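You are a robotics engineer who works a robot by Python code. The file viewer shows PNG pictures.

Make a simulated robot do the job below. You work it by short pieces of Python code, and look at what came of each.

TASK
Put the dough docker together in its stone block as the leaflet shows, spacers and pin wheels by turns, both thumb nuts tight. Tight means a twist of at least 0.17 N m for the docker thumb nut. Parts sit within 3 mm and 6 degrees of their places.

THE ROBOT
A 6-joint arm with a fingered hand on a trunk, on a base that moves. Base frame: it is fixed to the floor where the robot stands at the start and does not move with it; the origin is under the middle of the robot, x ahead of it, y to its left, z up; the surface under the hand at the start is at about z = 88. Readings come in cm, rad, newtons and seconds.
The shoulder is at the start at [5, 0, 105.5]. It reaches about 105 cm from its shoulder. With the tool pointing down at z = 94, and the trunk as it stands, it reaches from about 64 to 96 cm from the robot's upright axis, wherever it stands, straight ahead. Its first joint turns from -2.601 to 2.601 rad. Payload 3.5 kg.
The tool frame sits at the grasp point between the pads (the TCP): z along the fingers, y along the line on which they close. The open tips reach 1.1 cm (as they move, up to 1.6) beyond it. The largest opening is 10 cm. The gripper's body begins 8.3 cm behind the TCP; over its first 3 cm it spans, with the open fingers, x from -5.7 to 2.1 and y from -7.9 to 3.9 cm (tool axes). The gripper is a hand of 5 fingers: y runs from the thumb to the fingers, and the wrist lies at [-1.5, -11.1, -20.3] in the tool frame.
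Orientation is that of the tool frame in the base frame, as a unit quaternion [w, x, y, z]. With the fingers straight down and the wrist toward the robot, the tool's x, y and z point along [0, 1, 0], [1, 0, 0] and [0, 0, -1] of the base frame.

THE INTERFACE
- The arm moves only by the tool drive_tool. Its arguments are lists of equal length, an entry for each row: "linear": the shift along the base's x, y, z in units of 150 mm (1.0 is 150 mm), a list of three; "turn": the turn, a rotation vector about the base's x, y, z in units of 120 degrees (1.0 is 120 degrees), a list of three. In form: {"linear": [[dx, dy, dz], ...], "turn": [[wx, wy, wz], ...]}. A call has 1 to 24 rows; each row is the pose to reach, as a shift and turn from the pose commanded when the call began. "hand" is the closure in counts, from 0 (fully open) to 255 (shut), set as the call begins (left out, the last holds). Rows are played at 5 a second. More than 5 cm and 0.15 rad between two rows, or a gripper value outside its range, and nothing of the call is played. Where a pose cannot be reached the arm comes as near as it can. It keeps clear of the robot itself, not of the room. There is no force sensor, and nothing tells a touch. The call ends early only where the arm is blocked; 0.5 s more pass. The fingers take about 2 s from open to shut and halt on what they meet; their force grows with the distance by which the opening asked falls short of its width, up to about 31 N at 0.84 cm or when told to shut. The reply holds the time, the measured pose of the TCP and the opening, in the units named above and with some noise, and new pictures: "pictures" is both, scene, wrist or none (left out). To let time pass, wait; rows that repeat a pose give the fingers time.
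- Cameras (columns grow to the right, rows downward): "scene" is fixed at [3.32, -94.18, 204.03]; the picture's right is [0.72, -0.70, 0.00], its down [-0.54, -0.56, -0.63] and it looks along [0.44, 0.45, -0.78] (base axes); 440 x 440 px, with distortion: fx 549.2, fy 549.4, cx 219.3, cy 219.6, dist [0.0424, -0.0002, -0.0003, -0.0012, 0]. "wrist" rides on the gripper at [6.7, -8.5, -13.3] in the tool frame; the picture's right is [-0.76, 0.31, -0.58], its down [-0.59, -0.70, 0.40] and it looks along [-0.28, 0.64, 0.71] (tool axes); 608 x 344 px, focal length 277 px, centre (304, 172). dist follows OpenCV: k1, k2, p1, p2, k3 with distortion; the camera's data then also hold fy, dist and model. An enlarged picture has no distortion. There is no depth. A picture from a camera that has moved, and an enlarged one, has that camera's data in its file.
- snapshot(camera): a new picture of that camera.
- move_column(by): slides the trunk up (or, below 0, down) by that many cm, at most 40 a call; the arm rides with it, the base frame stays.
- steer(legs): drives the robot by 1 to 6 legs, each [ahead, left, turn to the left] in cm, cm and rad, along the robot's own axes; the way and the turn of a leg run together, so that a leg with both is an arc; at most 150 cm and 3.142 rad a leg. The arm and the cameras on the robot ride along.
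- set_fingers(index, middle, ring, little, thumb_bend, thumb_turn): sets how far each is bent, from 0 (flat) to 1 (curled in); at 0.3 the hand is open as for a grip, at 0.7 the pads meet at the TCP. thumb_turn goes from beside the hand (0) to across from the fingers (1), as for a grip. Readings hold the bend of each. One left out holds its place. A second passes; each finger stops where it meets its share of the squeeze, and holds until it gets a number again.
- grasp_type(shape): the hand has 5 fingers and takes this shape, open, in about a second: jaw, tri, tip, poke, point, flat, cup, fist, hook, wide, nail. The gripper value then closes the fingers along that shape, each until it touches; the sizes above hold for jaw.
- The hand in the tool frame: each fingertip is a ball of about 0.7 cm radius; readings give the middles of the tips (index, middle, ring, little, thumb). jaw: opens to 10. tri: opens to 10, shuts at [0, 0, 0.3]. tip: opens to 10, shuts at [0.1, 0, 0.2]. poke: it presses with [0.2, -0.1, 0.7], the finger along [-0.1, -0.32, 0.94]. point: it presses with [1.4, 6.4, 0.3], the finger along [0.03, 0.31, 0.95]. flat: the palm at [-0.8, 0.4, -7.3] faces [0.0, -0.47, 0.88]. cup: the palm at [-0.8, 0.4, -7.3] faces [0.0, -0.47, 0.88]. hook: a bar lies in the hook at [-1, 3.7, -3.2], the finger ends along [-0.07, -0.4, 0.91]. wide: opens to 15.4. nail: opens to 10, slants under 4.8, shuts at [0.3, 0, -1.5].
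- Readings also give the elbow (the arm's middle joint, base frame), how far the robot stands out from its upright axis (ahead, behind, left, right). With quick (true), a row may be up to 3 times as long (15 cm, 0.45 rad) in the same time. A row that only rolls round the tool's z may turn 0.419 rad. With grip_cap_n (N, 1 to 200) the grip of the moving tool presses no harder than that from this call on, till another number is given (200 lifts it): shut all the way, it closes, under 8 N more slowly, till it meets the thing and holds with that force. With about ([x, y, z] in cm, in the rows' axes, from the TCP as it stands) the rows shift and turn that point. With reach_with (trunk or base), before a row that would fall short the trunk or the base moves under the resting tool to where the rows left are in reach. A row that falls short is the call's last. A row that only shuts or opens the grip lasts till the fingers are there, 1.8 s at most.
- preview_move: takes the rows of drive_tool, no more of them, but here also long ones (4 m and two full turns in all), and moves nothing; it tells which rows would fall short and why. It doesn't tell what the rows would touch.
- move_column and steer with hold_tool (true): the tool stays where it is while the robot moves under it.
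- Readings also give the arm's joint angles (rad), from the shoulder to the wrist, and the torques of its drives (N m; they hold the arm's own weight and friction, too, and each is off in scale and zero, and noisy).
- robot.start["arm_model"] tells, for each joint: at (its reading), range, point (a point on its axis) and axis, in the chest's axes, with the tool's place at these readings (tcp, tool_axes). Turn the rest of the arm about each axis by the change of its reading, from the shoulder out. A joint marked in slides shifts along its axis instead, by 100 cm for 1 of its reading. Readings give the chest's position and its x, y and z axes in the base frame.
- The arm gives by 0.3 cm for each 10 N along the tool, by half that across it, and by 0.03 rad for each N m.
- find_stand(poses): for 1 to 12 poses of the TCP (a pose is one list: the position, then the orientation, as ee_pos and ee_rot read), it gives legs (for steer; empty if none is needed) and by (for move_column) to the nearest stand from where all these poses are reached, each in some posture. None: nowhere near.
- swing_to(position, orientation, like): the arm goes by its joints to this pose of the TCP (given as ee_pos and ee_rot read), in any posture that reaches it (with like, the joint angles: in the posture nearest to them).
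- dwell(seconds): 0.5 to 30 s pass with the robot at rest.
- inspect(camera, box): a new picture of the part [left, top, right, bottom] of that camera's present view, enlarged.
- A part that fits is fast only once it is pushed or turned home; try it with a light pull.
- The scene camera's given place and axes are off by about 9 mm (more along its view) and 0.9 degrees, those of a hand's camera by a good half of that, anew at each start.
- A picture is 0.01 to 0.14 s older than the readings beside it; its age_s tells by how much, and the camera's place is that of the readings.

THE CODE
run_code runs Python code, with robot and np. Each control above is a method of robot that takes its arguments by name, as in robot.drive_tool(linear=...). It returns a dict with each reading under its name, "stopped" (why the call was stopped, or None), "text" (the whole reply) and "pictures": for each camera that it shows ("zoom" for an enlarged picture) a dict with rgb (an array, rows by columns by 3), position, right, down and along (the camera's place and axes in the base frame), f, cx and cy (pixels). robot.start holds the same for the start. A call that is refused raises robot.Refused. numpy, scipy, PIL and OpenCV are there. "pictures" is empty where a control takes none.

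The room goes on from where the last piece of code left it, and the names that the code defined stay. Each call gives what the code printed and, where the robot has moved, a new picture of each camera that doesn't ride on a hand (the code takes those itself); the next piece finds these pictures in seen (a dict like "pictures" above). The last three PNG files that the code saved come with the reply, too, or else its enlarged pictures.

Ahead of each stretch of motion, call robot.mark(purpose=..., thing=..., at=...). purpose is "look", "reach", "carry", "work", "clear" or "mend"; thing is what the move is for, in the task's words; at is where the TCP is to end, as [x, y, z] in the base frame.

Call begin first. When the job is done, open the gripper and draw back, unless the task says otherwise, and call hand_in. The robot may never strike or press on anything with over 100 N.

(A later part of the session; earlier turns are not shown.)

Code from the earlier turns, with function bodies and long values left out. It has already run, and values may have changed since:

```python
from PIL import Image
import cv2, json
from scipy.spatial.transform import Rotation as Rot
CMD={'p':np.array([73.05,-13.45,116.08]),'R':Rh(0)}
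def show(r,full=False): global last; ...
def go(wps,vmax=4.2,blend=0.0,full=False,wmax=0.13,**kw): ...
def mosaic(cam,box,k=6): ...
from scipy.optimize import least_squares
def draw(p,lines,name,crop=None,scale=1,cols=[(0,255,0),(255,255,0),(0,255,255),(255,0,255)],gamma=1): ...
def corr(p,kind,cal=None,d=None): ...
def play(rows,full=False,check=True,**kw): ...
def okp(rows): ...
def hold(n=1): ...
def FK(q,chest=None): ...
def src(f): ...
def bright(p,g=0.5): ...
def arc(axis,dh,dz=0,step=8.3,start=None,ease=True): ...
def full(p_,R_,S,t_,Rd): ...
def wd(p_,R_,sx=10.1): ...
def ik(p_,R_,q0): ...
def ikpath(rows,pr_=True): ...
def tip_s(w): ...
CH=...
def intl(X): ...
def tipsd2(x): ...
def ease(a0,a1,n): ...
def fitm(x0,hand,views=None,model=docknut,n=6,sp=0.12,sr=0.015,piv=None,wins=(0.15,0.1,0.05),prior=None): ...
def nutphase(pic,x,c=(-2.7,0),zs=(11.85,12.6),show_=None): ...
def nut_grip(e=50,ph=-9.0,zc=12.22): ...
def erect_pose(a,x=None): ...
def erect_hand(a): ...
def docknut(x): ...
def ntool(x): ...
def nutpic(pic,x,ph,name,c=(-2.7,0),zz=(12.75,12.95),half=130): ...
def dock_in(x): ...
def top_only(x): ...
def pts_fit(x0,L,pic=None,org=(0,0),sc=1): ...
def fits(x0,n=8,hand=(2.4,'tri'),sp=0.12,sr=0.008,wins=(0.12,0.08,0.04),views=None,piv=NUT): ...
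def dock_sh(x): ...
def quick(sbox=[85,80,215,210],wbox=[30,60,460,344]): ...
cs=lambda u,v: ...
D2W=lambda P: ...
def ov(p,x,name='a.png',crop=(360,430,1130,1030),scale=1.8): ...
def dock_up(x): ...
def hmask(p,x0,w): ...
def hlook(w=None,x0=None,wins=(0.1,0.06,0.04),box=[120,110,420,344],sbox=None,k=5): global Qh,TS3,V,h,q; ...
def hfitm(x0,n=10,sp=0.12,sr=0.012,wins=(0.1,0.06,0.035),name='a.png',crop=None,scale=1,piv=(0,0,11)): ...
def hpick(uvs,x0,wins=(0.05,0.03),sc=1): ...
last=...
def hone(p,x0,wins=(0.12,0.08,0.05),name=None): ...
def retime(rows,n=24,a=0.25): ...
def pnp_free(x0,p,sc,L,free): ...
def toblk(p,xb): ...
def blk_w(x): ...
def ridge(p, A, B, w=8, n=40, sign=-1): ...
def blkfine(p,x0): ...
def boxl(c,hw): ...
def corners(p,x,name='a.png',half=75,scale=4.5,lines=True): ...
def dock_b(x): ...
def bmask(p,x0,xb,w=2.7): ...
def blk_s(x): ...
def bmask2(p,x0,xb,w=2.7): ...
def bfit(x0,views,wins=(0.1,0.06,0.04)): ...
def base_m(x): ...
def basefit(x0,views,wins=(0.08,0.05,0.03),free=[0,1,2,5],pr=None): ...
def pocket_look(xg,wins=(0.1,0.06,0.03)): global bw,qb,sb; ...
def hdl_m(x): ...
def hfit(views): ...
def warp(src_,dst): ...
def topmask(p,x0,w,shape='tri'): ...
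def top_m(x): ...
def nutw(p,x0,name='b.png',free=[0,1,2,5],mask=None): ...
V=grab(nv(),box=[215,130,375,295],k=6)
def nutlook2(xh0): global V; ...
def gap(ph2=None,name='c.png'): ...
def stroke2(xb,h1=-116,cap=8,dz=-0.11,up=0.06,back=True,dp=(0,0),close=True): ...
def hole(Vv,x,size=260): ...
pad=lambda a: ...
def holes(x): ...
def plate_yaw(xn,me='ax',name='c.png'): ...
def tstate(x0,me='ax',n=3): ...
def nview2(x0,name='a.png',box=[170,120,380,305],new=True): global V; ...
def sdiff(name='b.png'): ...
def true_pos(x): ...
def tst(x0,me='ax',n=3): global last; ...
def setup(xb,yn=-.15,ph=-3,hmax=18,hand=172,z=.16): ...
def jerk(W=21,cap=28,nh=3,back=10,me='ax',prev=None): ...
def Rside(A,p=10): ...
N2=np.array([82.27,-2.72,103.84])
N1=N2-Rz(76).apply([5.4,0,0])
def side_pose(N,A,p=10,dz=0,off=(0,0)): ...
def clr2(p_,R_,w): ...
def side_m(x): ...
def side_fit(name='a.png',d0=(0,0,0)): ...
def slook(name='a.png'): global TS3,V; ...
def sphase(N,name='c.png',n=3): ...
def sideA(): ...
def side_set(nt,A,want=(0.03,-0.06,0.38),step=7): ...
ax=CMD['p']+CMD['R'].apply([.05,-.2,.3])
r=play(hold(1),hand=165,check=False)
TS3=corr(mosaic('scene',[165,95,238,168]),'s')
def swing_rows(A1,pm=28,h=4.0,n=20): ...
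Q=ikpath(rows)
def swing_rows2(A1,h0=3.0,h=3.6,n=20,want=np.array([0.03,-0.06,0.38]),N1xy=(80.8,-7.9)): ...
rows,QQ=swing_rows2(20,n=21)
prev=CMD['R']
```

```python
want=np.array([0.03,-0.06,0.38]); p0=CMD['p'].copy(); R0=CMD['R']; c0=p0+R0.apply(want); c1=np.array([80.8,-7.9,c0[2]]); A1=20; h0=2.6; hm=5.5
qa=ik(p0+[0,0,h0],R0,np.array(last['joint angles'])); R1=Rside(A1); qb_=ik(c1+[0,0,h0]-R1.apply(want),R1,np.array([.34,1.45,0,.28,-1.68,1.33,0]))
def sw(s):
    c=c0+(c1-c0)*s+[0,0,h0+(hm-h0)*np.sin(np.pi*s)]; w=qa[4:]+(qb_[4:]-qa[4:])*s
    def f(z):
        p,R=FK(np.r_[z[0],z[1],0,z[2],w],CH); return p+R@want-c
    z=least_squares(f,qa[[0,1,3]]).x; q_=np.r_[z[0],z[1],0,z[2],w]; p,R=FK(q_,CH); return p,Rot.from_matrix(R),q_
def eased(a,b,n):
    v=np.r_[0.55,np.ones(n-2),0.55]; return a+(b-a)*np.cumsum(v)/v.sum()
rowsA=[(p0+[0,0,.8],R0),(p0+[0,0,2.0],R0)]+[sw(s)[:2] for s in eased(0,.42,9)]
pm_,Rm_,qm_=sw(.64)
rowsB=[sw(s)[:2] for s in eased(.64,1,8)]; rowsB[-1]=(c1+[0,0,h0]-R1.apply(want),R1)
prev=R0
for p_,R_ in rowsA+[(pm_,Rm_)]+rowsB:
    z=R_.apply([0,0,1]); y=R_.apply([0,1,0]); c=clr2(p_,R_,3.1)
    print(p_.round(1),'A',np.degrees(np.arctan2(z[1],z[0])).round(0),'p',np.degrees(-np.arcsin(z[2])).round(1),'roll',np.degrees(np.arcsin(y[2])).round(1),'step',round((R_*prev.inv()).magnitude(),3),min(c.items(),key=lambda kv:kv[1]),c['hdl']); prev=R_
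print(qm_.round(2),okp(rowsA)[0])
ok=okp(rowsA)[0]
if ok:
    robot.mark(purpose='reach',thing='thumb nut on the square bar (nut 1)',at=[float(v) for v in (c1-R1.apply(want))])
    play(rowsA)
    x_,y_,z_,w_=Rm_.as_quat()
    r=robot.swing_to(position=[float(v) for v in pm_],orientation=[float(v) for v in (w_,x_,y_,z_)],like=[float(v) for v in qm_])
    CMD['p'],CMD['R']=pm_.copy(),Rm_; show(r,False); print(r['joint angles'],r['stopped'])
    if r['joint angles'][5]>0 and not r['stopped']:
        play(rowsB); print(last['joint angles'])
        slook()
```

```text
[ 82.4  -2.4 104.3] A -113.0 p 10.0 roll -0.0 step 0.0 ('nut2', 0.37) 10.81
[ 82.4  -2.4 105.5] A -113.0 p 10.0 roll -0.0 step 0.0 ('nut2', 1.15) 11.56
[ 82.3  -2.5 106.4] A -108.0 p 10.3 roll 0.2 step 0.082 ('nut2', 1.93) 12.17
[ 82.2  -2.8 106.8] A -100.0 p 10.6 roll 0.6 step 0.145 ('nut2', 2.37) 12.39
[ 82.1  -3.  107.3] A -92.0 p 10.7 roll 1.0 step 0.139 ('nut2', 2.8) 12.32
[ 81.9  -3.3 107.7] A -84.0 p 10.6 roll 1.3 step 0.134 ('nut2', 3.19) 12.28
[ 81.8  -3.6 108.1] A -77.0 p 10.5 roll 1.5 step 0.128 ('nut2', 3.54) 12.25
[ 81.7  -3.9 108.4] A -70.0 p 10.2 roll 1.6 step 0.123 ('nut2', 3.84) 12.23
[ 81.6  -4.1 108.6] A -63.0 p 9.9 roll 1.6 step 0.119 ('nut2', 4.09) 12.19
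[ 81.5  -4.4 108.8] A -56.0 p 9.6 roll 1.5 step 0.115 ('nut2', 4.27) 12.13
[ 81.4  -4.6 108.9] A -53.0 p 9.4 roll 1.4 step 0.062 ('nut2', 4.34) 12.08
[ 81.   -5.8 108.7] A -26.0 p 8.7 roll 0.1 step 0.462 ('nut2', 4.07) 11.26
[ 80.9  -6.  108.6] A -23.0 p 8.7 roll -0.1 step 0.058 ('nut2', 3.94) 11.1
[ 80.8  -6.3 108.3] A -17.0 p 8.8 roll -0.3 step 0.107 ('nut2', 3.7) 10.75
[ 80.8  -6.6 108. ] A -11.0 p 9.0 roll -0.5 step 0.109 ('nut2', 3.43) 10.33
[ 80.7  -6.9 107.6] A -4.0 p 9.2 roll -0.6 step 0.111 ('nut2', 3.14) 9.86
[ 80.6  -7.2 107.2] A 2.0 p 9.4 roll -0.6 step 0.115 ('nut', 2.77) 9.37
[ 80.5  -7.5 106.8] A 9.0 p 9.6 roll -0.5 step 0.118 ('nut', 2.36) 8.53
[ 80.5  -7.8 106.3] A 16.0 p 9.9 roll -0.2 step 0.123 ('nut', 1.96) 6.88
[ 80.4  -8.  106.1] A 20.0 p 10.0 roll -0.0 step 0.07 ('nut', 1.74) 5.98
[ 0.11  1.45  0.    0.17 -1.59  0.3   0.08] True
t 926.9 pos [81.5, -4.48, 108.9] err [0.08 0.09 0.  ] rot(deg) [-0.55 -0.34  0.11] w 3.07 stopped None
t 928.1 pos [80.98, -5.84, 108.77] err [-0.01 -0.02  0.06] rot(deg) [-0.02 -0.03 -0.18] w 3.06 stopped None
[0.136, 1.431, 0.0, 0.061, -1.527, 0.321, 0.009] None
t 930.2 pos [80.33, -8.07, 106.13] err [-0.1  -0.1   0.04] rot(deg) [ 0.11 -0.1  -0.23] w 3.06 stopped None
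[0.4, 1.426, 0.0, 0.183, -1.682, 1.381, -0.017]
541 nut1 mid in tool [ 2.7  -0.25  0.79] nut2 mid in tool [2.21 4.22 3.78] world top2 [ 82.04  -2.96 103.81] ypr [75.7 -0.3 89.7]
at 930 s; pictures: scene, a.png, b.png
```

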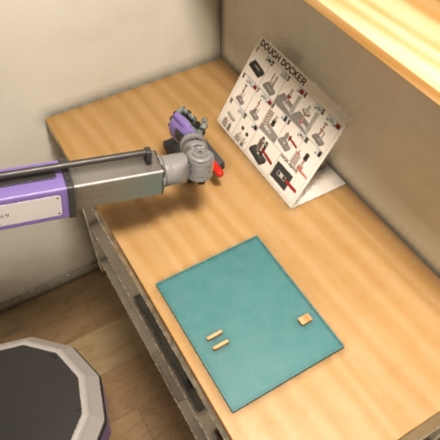

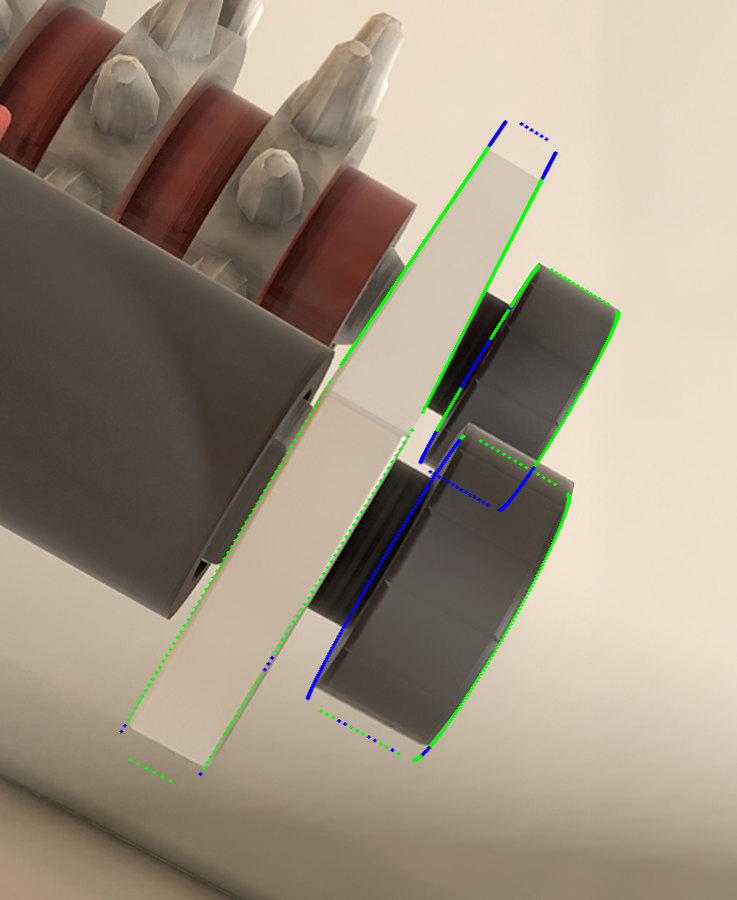

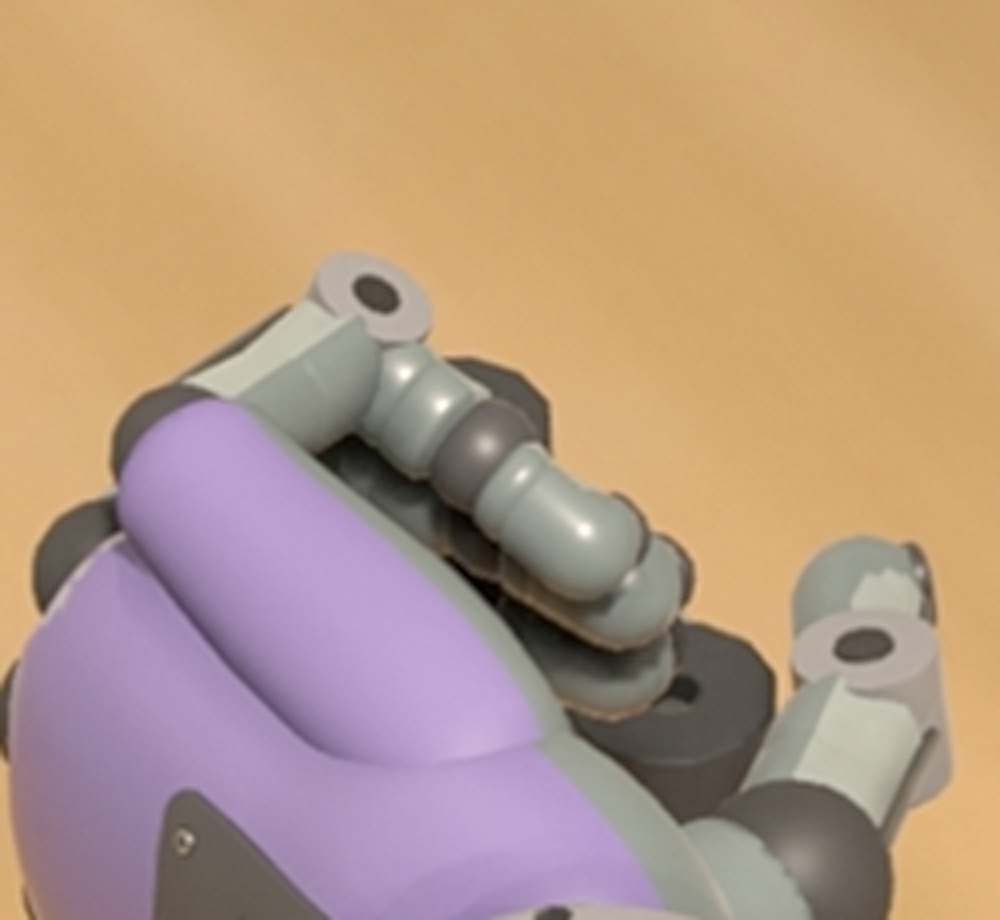

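```python
nt=np.array([2.68,-0.17,0.77]); ax=CMD['p']+CMD['R'].apply(nt); p=ax-CMD['R'].apply(want); print(ax.round(2),p.round(2),clr2(p,CMD['R'],3.06))
go([(p+[0,0,1.6],None,1.2),(p,None,0.8)],blend=.4)
a_,b_=slook()
print(last['fingertips'],last['joint torques'])
```

```text
[ 80.77  -8.03 103.32] [ 80.4   -8.1  103.41] {'table': 8.68, 'block': 10.13, 'leaf': 18.32, 'base': 11.54, 'top': 0.24, 'slv': 1.43, 'hub': 4.37, 'whl': 2.34, 'hdl': 4.74, 'nut': 0.27, 'nut2': 2.12}
t 931.3 pos [80.37, -8.24, 103.56] err [-0.03 -0.14  0.15] rot(deg) [ 0.27 -0.07 -0.24] w 3.06 stopped None
392 nut1 mid in tool [ 0.13 -0.05  0.31] nut2 mid in tool [-0.32  4.46  3.25] world top2 [ 81.92  -2.94 103.84] ypr [76.4 -0.4 89.4]
[[0.11, 2.52, 0.37], [-0.89, -1.22, -3.22], [-2.43, -1.74, -4.07], [-3.35, -1.61, -4.97], [0.02, -2.67, 0.3]] [-0.08, 16.31, -0.04, -5.91, 1.63, -0.09, 0.0]
at 931 s; pictures: scene, a.png, b.png
```

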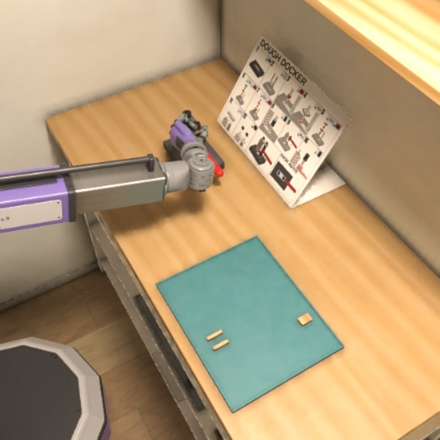

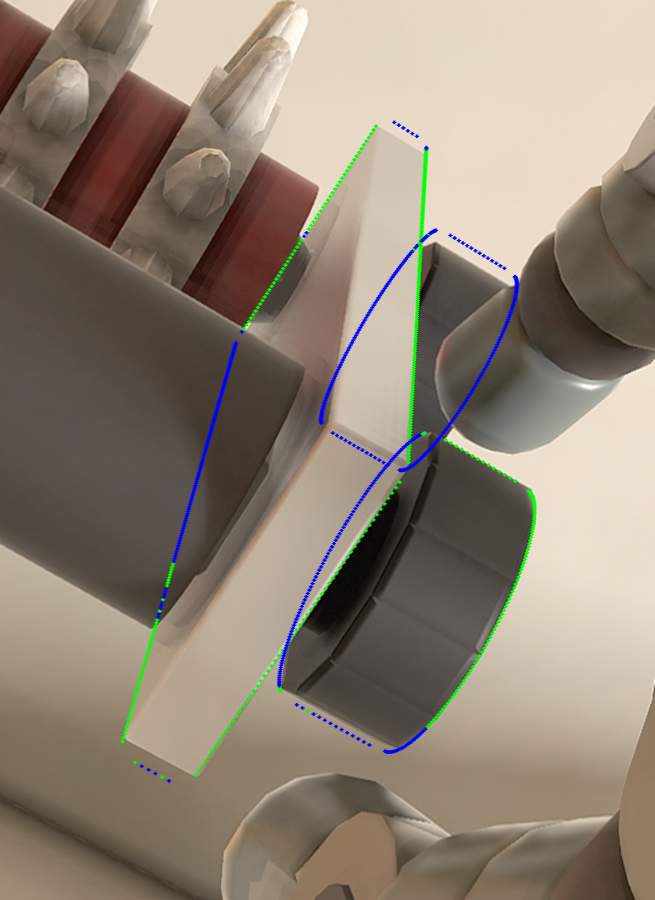

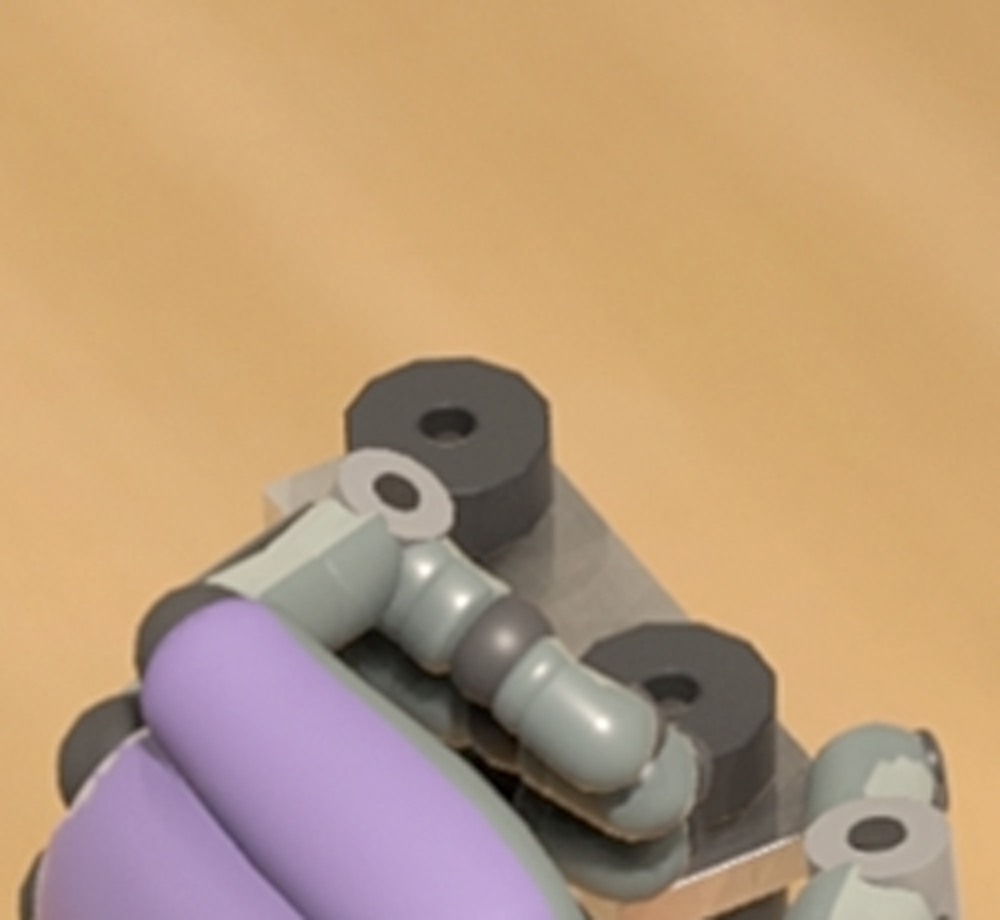

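```python
Vb=V
r=play(hold(8),hand=255,grip_cap_n=31)
a_,b_=slook()
print(last['fingertips'],last['joint torques'],last['gripper_width'])
Vc=V
```

```text
t 934.1 pos [80.36, -8.27, 103.59] err [-0.04 -0.17  0.18] rot(deg) [ 0.19 -0.08 -0.31] w 2.03 stopped None
321 nut1 mid in tool [ 0.16 -0.05  0.25] nut2 mid in tool [-0.29  4.47  3.17] world top2 [ 81.84  -2.99 103.84] ypr [76.5 -0.5 90.3]
[[0.12, 1.83, 0.22], [-0.87, -1.61, -4.82], [-2.29, -1.98, -5.38], [-3.14, -1.68, -6.28], [-0.03, -1.36, 0.17]] [-1.31, 15.88, -0.51, -6.2, 1.59, 0.15, 0.0] 2.03
at 934 s; pictures: scene, a.png, b.png
```

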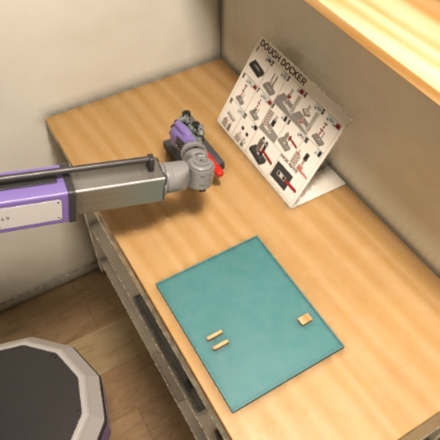

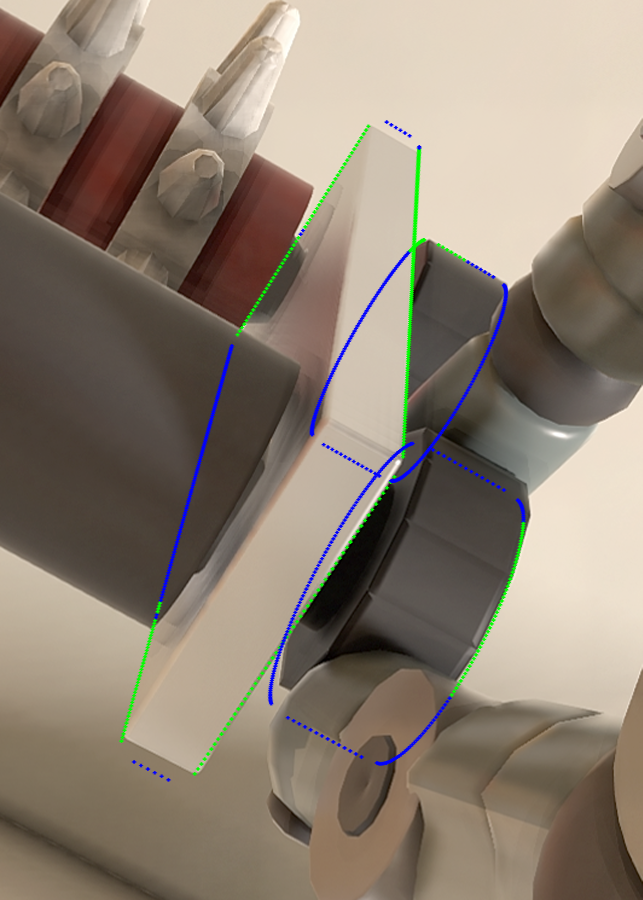

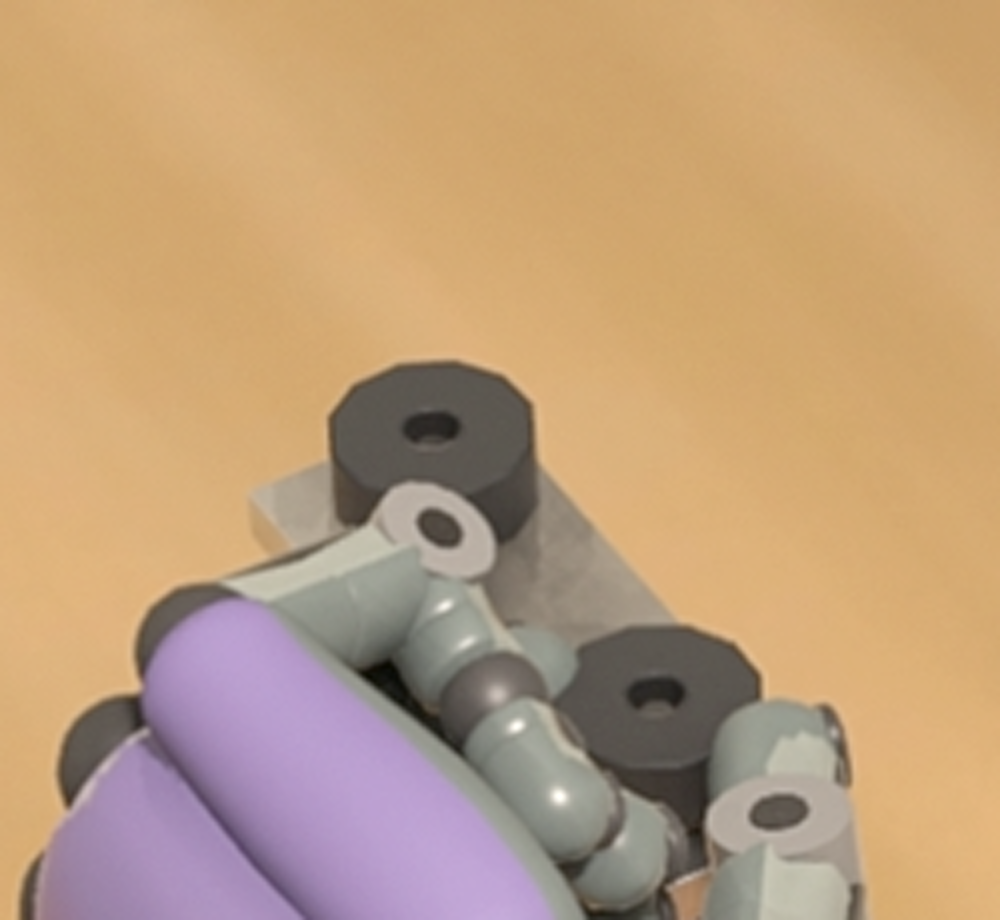

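```python
ph0=sphase(np.array([80.65,-7.85,103.84]),'c.png',2)
ax=CMD['p']+CMD['R'].apply([.13,-.05,.31])
rows=arc(ax,-17,step=8.5,ease=False); rows=[(p_+np.array([.03,-.08,0])*(k+1)/2,R_) for k,(p_,R_) in enumerate(rows)]
print([clr2(p_,R_,2.4) for p_,R_ in rows[-1:]])
robot.mark(purpose='work',thing='thumb nut on the square bar (nut 1)',at=[float(v) for v in rows[-1][0]])
r=play(rows); print(r['joint torques'],r['fingertips'][0],r['fingertips'][4])
a_,b_=slook(); ph1=sphase(np.array([80.7,-7.87,103.84]),'c.png',3); print('A',sideA())
```

```text
scene phase [17.  16.6] xy [80.58 -7.82] 107
[{'table': 8.68, 'block': 9.48, 'leaf': 18.87, 'base': 11.54, 'top': 0.24, 'slv': 1.23, 'hub': 4.36, 'whl': 2.29, 'hdl': 5.55, 'nut': -0.08, 'nut2': 1.99}]
t 935.0 pos [80.13, -8.22, 103.46] err [-0.3  -0.13  0.05] rot(deg) [0.28 0.07 0.23] w 1.93 stopped None
[-1.44, 13.28, 0.09, -4.95, 1.14, -0.11, -0.05] [0.12, 1.69, 0.34] [-0.1, -1.33, 0.16]
334 nut1 mid in tool [ 0.06 -0.06  0.5 ] nut2 mid in tool [-0.16  5.09  2.11] world top2 [ 81.95  -3.02 103.77] ypr [75.7 -0.4 89.2]
scene phase [11.9 12.4 12.7] xy [80.93 -7.9 ] 107
A 3.0000000000000004
at 935 s; pictures: scene, a.png, b.png, c.png
```

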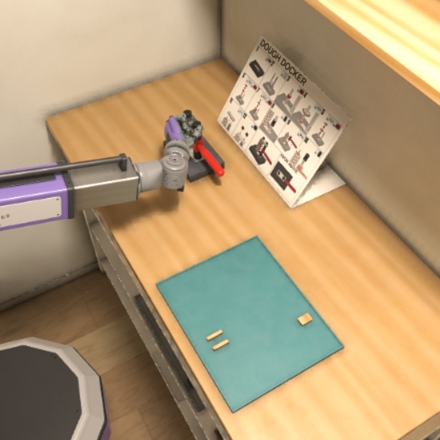

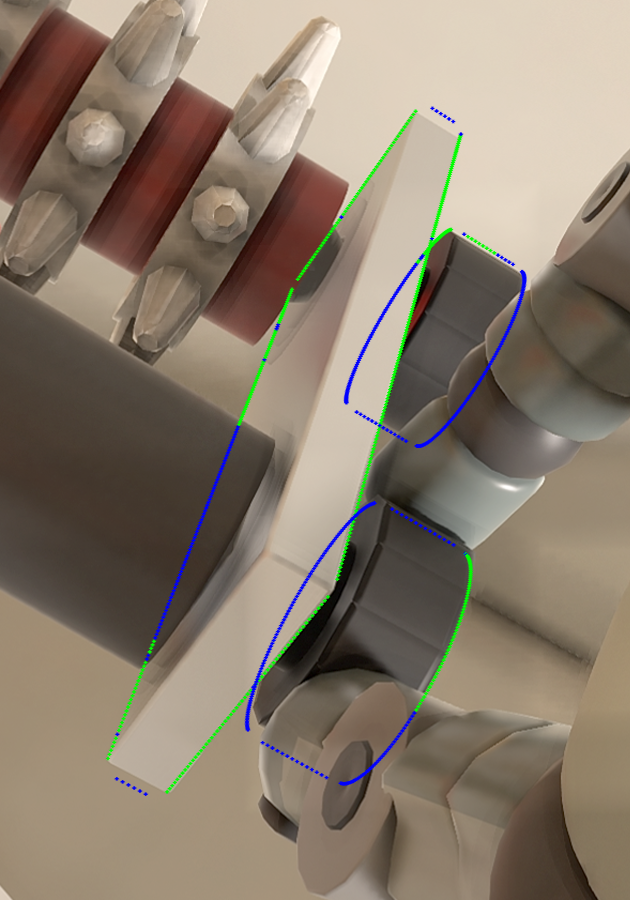

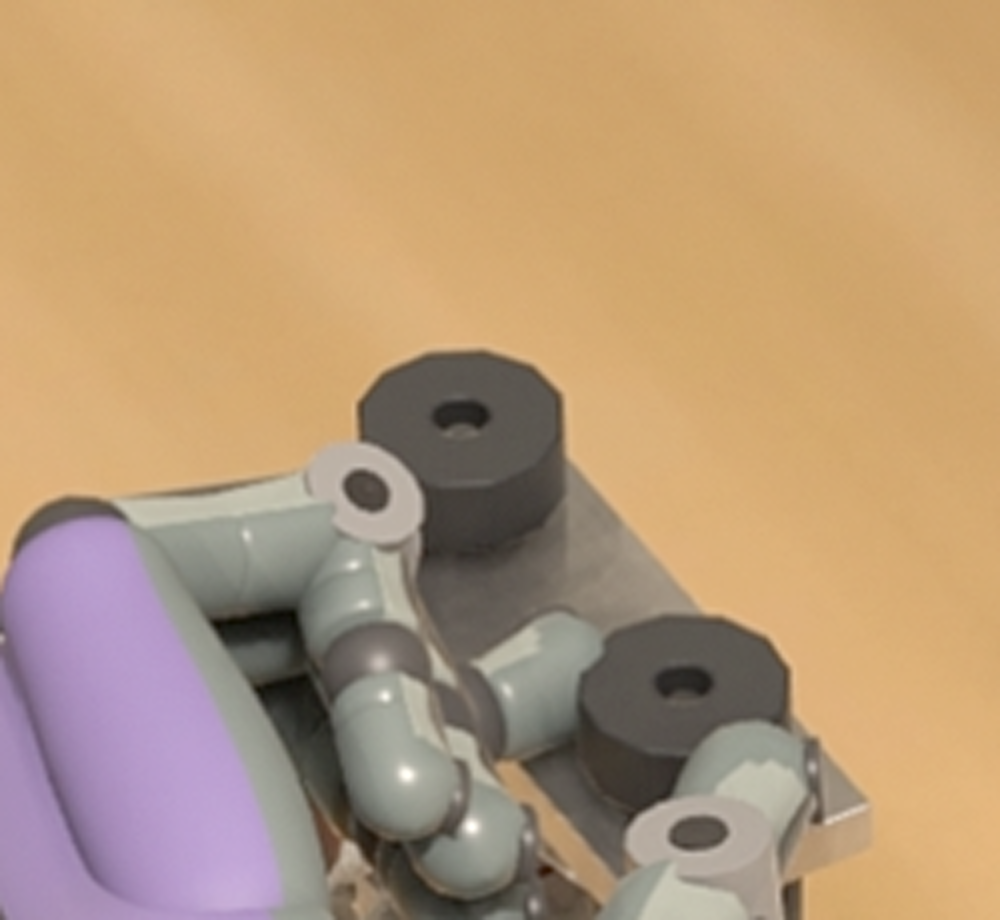

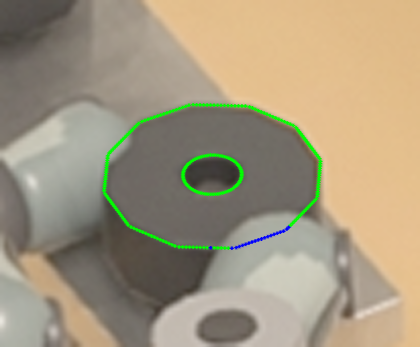

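```python
TS3=corr(mosaic('scene',[165,95,238,168]),'s'); ph1=sphase(np.array([80.9,-7.9,103.84]),'c.png',2)
r=play(hold(2),hand=165)
a_,b_=slook(); ph2=sphase(np.array([80.75,-7.87,103.84]),'c.png',3); print(last['fingertips'],last['joint torques'])
```

```text
scene phase [12.  11.8] xy [80.93 -7.9 ] 107
t 937.4 pos [80.42, -8.14, 103.39] err [-0.01 -0.05 -0.02] rot(deg) [ 0.26 -0.09 -0.09] w 3.86 stopped None
384 nut1 mid in tool [-0.05  0.18  0.56] nut2 mid in tool [-0.26  5.35  2.1 ] world top2 [ 82.26  -2.69 103.81] ypr [76.2 -0.4 88.7]
scene phase [10.4 10.6 10.4] xy [80.87 -7.88] 120
[[0.0, 2.53, 0.37], [-0.81, -1.14, -3.25], [-2.35, -1.65, -4.14], [-3.33, -1.62, -4.89], [0.03, -2.59, 0.33]] [-0.7, 16.06, -0.5, -7.05, 1.63, -0.08, -0.05]
at 937 s; pictures: scene, a.png, b.png, c.png
```

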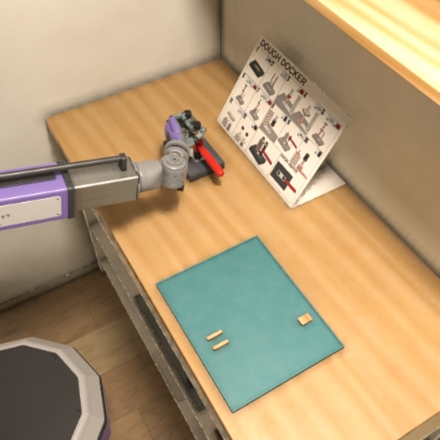

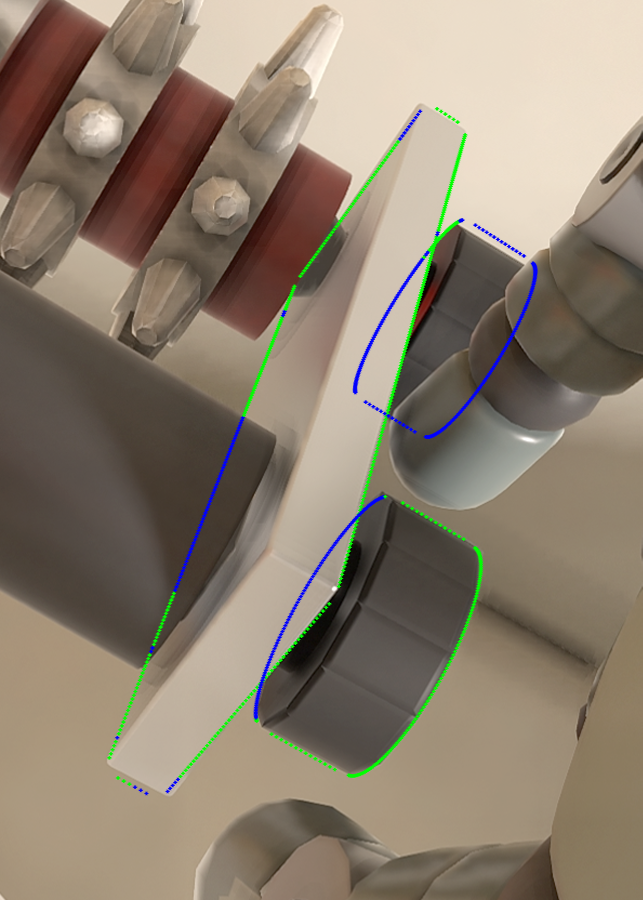

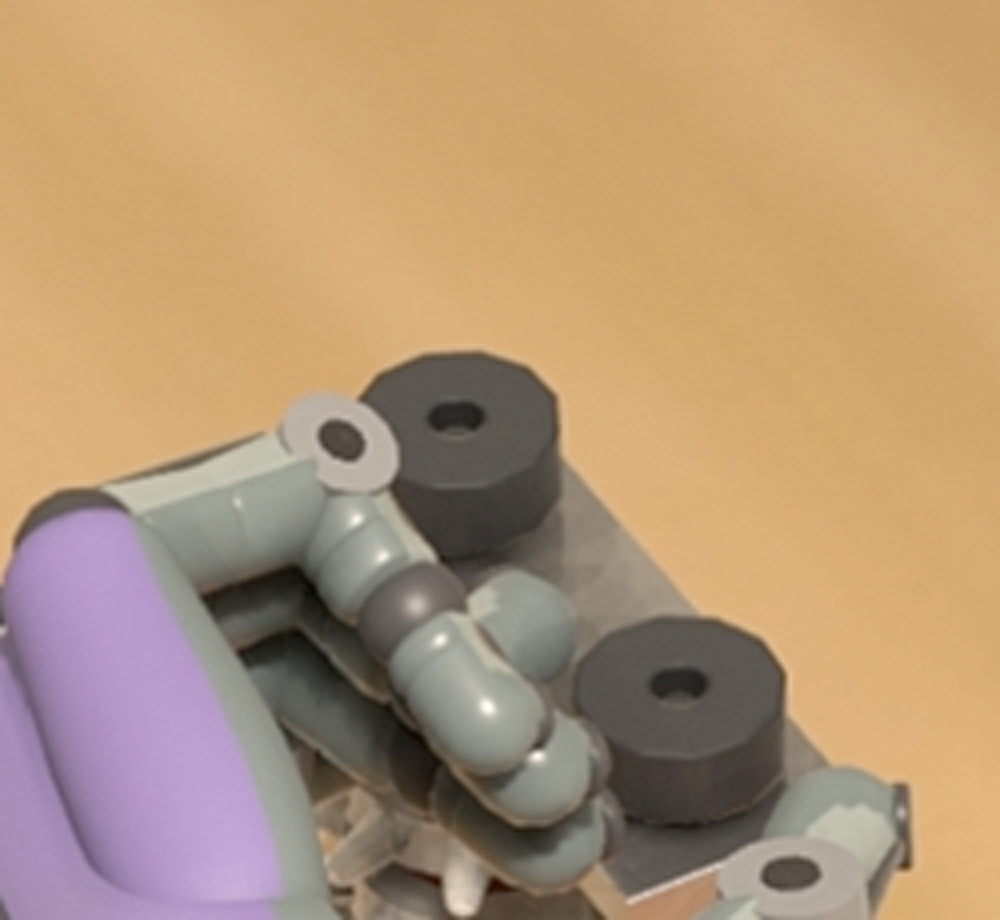

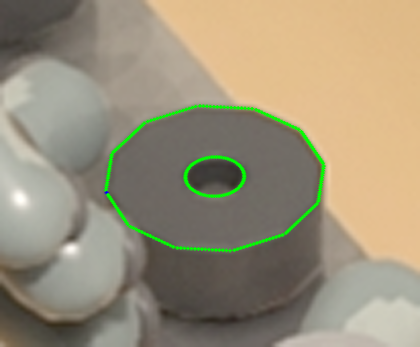

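```python
side_set(np.array([0.0,0.02,0.42]),13,want=(0.05,0.02,0.27))
r=play(hold(8),hand=255,grip_cap_n=31)
a_,b_=slook(); ph3=sphase(np.array([80.8,-7.87,103.84]),'c.png',2); print(last['fingertips'],last['joint torques'],last['joint angles'])
```

```text
t 938.3 pos [80.68, -8.16, 103.48] err [ 0.09 -0.03  0.04] rot(deg) [ 0.29  0.16 -0.15] w 3.86 stopped None
t 941.1 pos [80.69, -8.17, 103.5] err [ 0.1  -0.04  0.06] rot(deg) [ 0.38  0.17 -0.08] w 1.9 stopped None
370 nut1 mid in tool [ 0.23 -0.15 -0.03] nut2 mid in tool [-0.15  4.67  2.38] world top2 [ 81.95  -3.08 103.77] ypr [76.1 -0.1 90. ]
scene phase [14.  13.9] xy [80.82 -7.91] 121
[[0.15, 1.7, 0.3], [-0.83, -1.68, -4.76], [-2.27, -1.98, -5.51], [-3.19, -1.72, -6.14], [0.05, -1.52, 0.24]] [-0.34, 15.77, -0.5, -6.19, 1.45, -0.02, -0.15] [0.384, 1.379, 0.0, 0.164, -1.651, 1.243, -0.047]
at 941 s; pictures: scene, a.png, b.png, c.png
```

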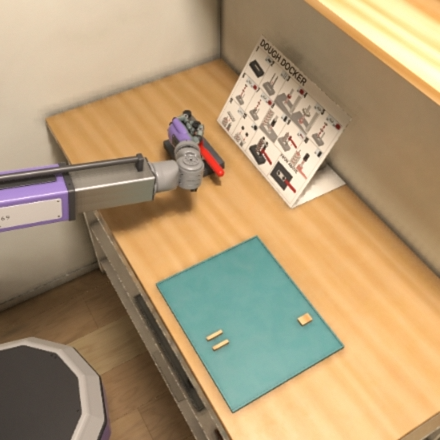

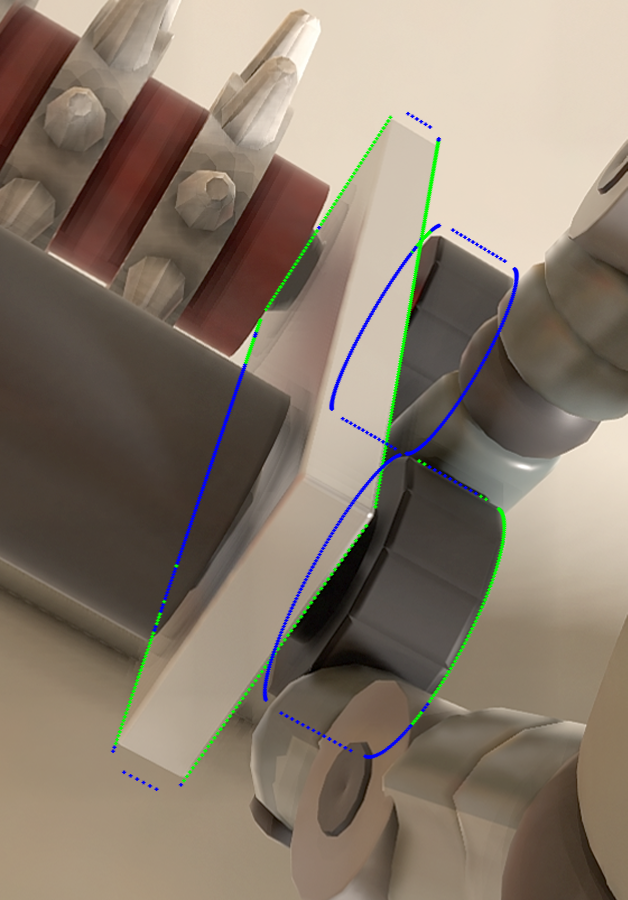

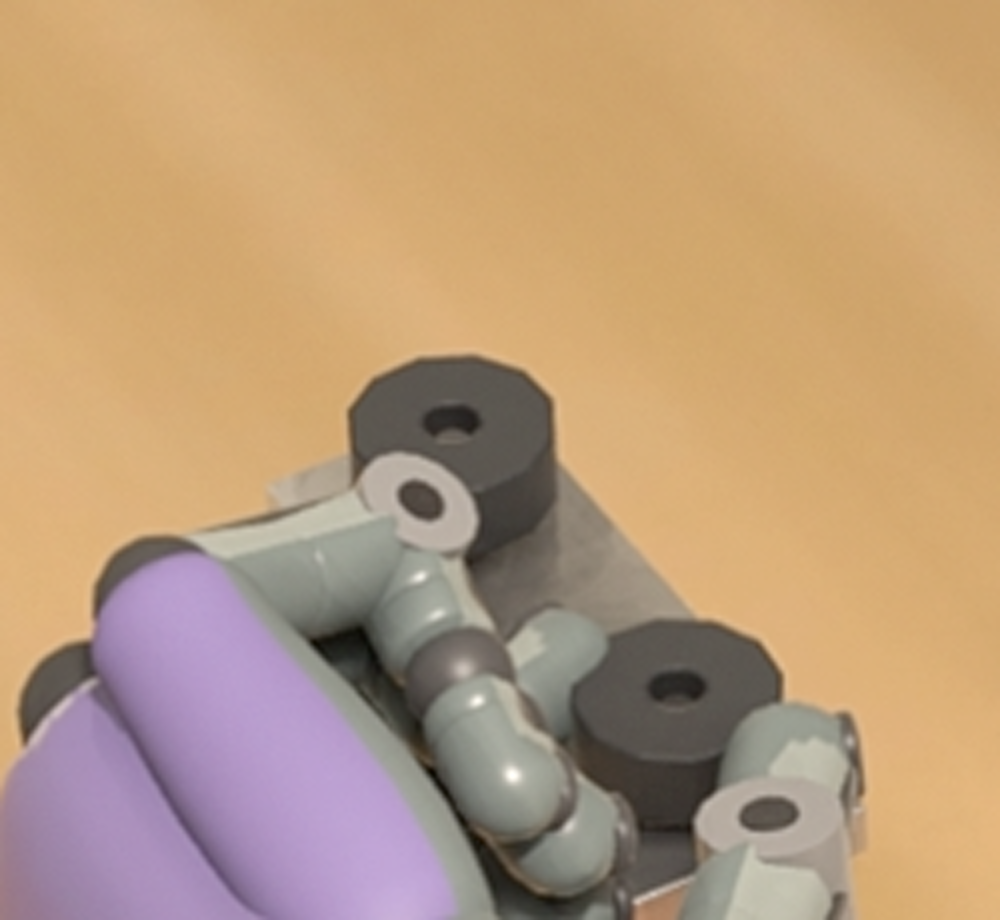

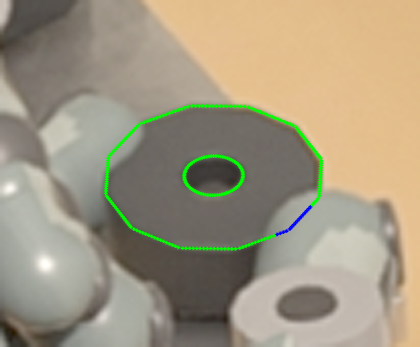

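```python
A_=bright(Vb['w'],.6)['rgb']; B_=bright(Vc['w'],.6)['rgb']; print(A_.shape)
def cr(I,b): return I[b[1]:b[3],b[0]:b[2]]
b=(330,560,830,1100)
Image.fromarray(np.hstack([A_,B_])[::1,::1]).resize((1600,int(1600*A_.shape[0]/2/A_.shape[1]))).save('a.png')
SA=bright(corr(Vb['s'],'s'),.5)['rgb']; SB=bright(corr(Vc['s'],'s'),.5)['rgb']; print(SA.shape)
Image.fromarray(cv2.resize(np.hstack([cr(SA,(85,80,235,215)),cr(SB,(85,80,235,215))]),None,fx=5,fy=5,interpolation=cv2.INTER_CUBIC)).save('b.png')
```

```text
(1325, 1264, 3)
(440, 440, 3)
at 941 s; pictures: a.png, b.png
```

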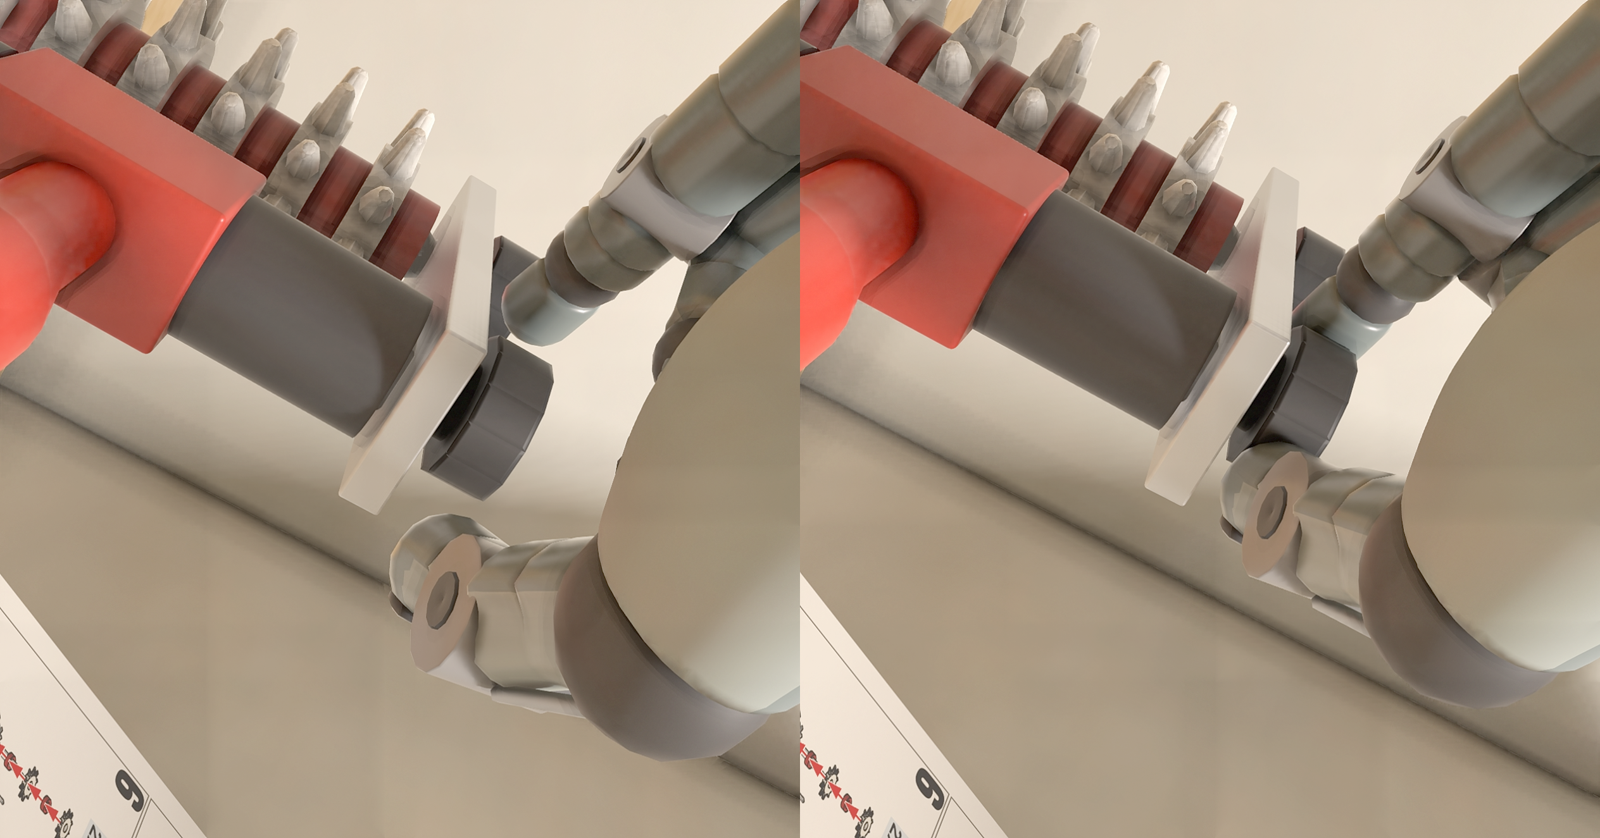

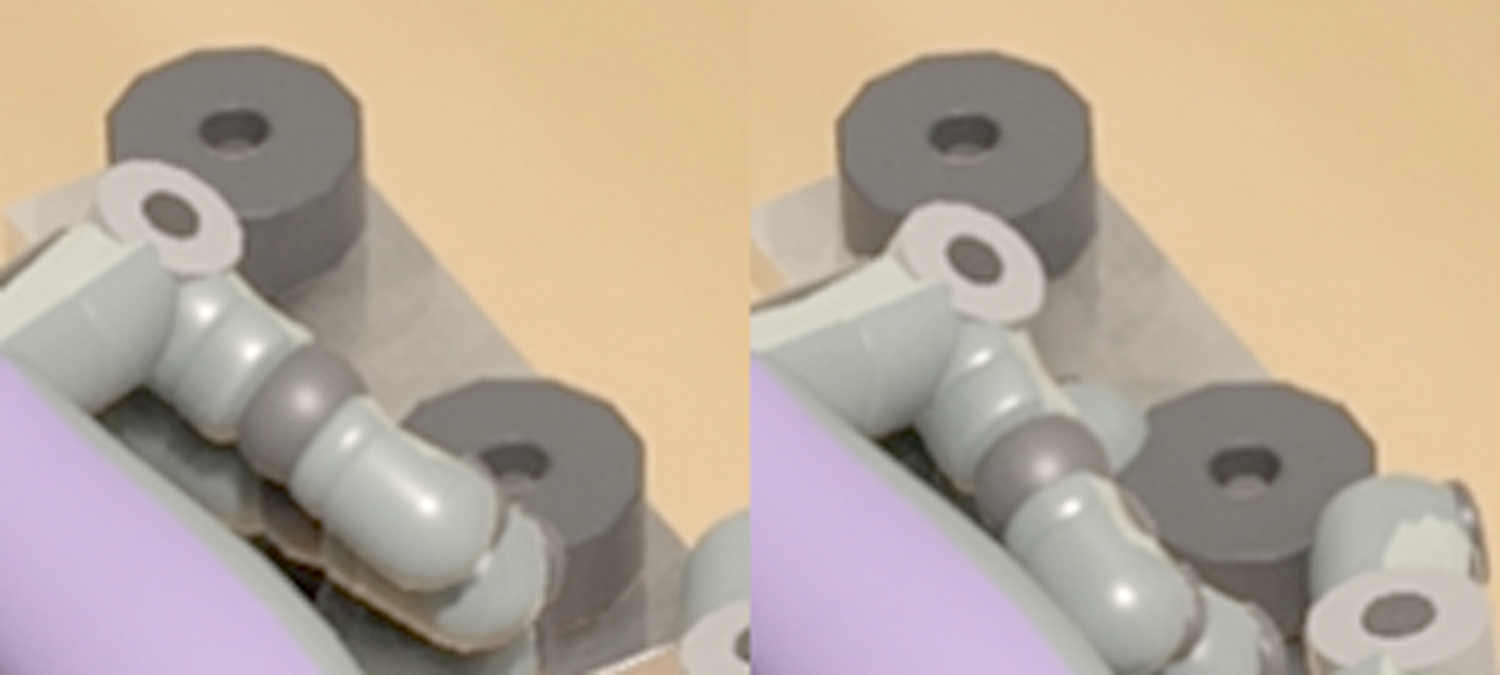

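```python
b=(640,490,910,820)
def en(I):
    g=cv2.cvtColor(cr(I,b),cv2.COLOR_RGB2GRAY).astype(float); g=np.clip((g-50)*3.2,0,255).astype(np.uint8); return cv2.resize(g,None,fx=3,fy=3,interpolation=cv2.INTER_CUBIC)
Image.fromarray(np.hstack([en(A_),en(B_)])).save('a.png')
```

```text
at 941 s; pictures: a.png
```

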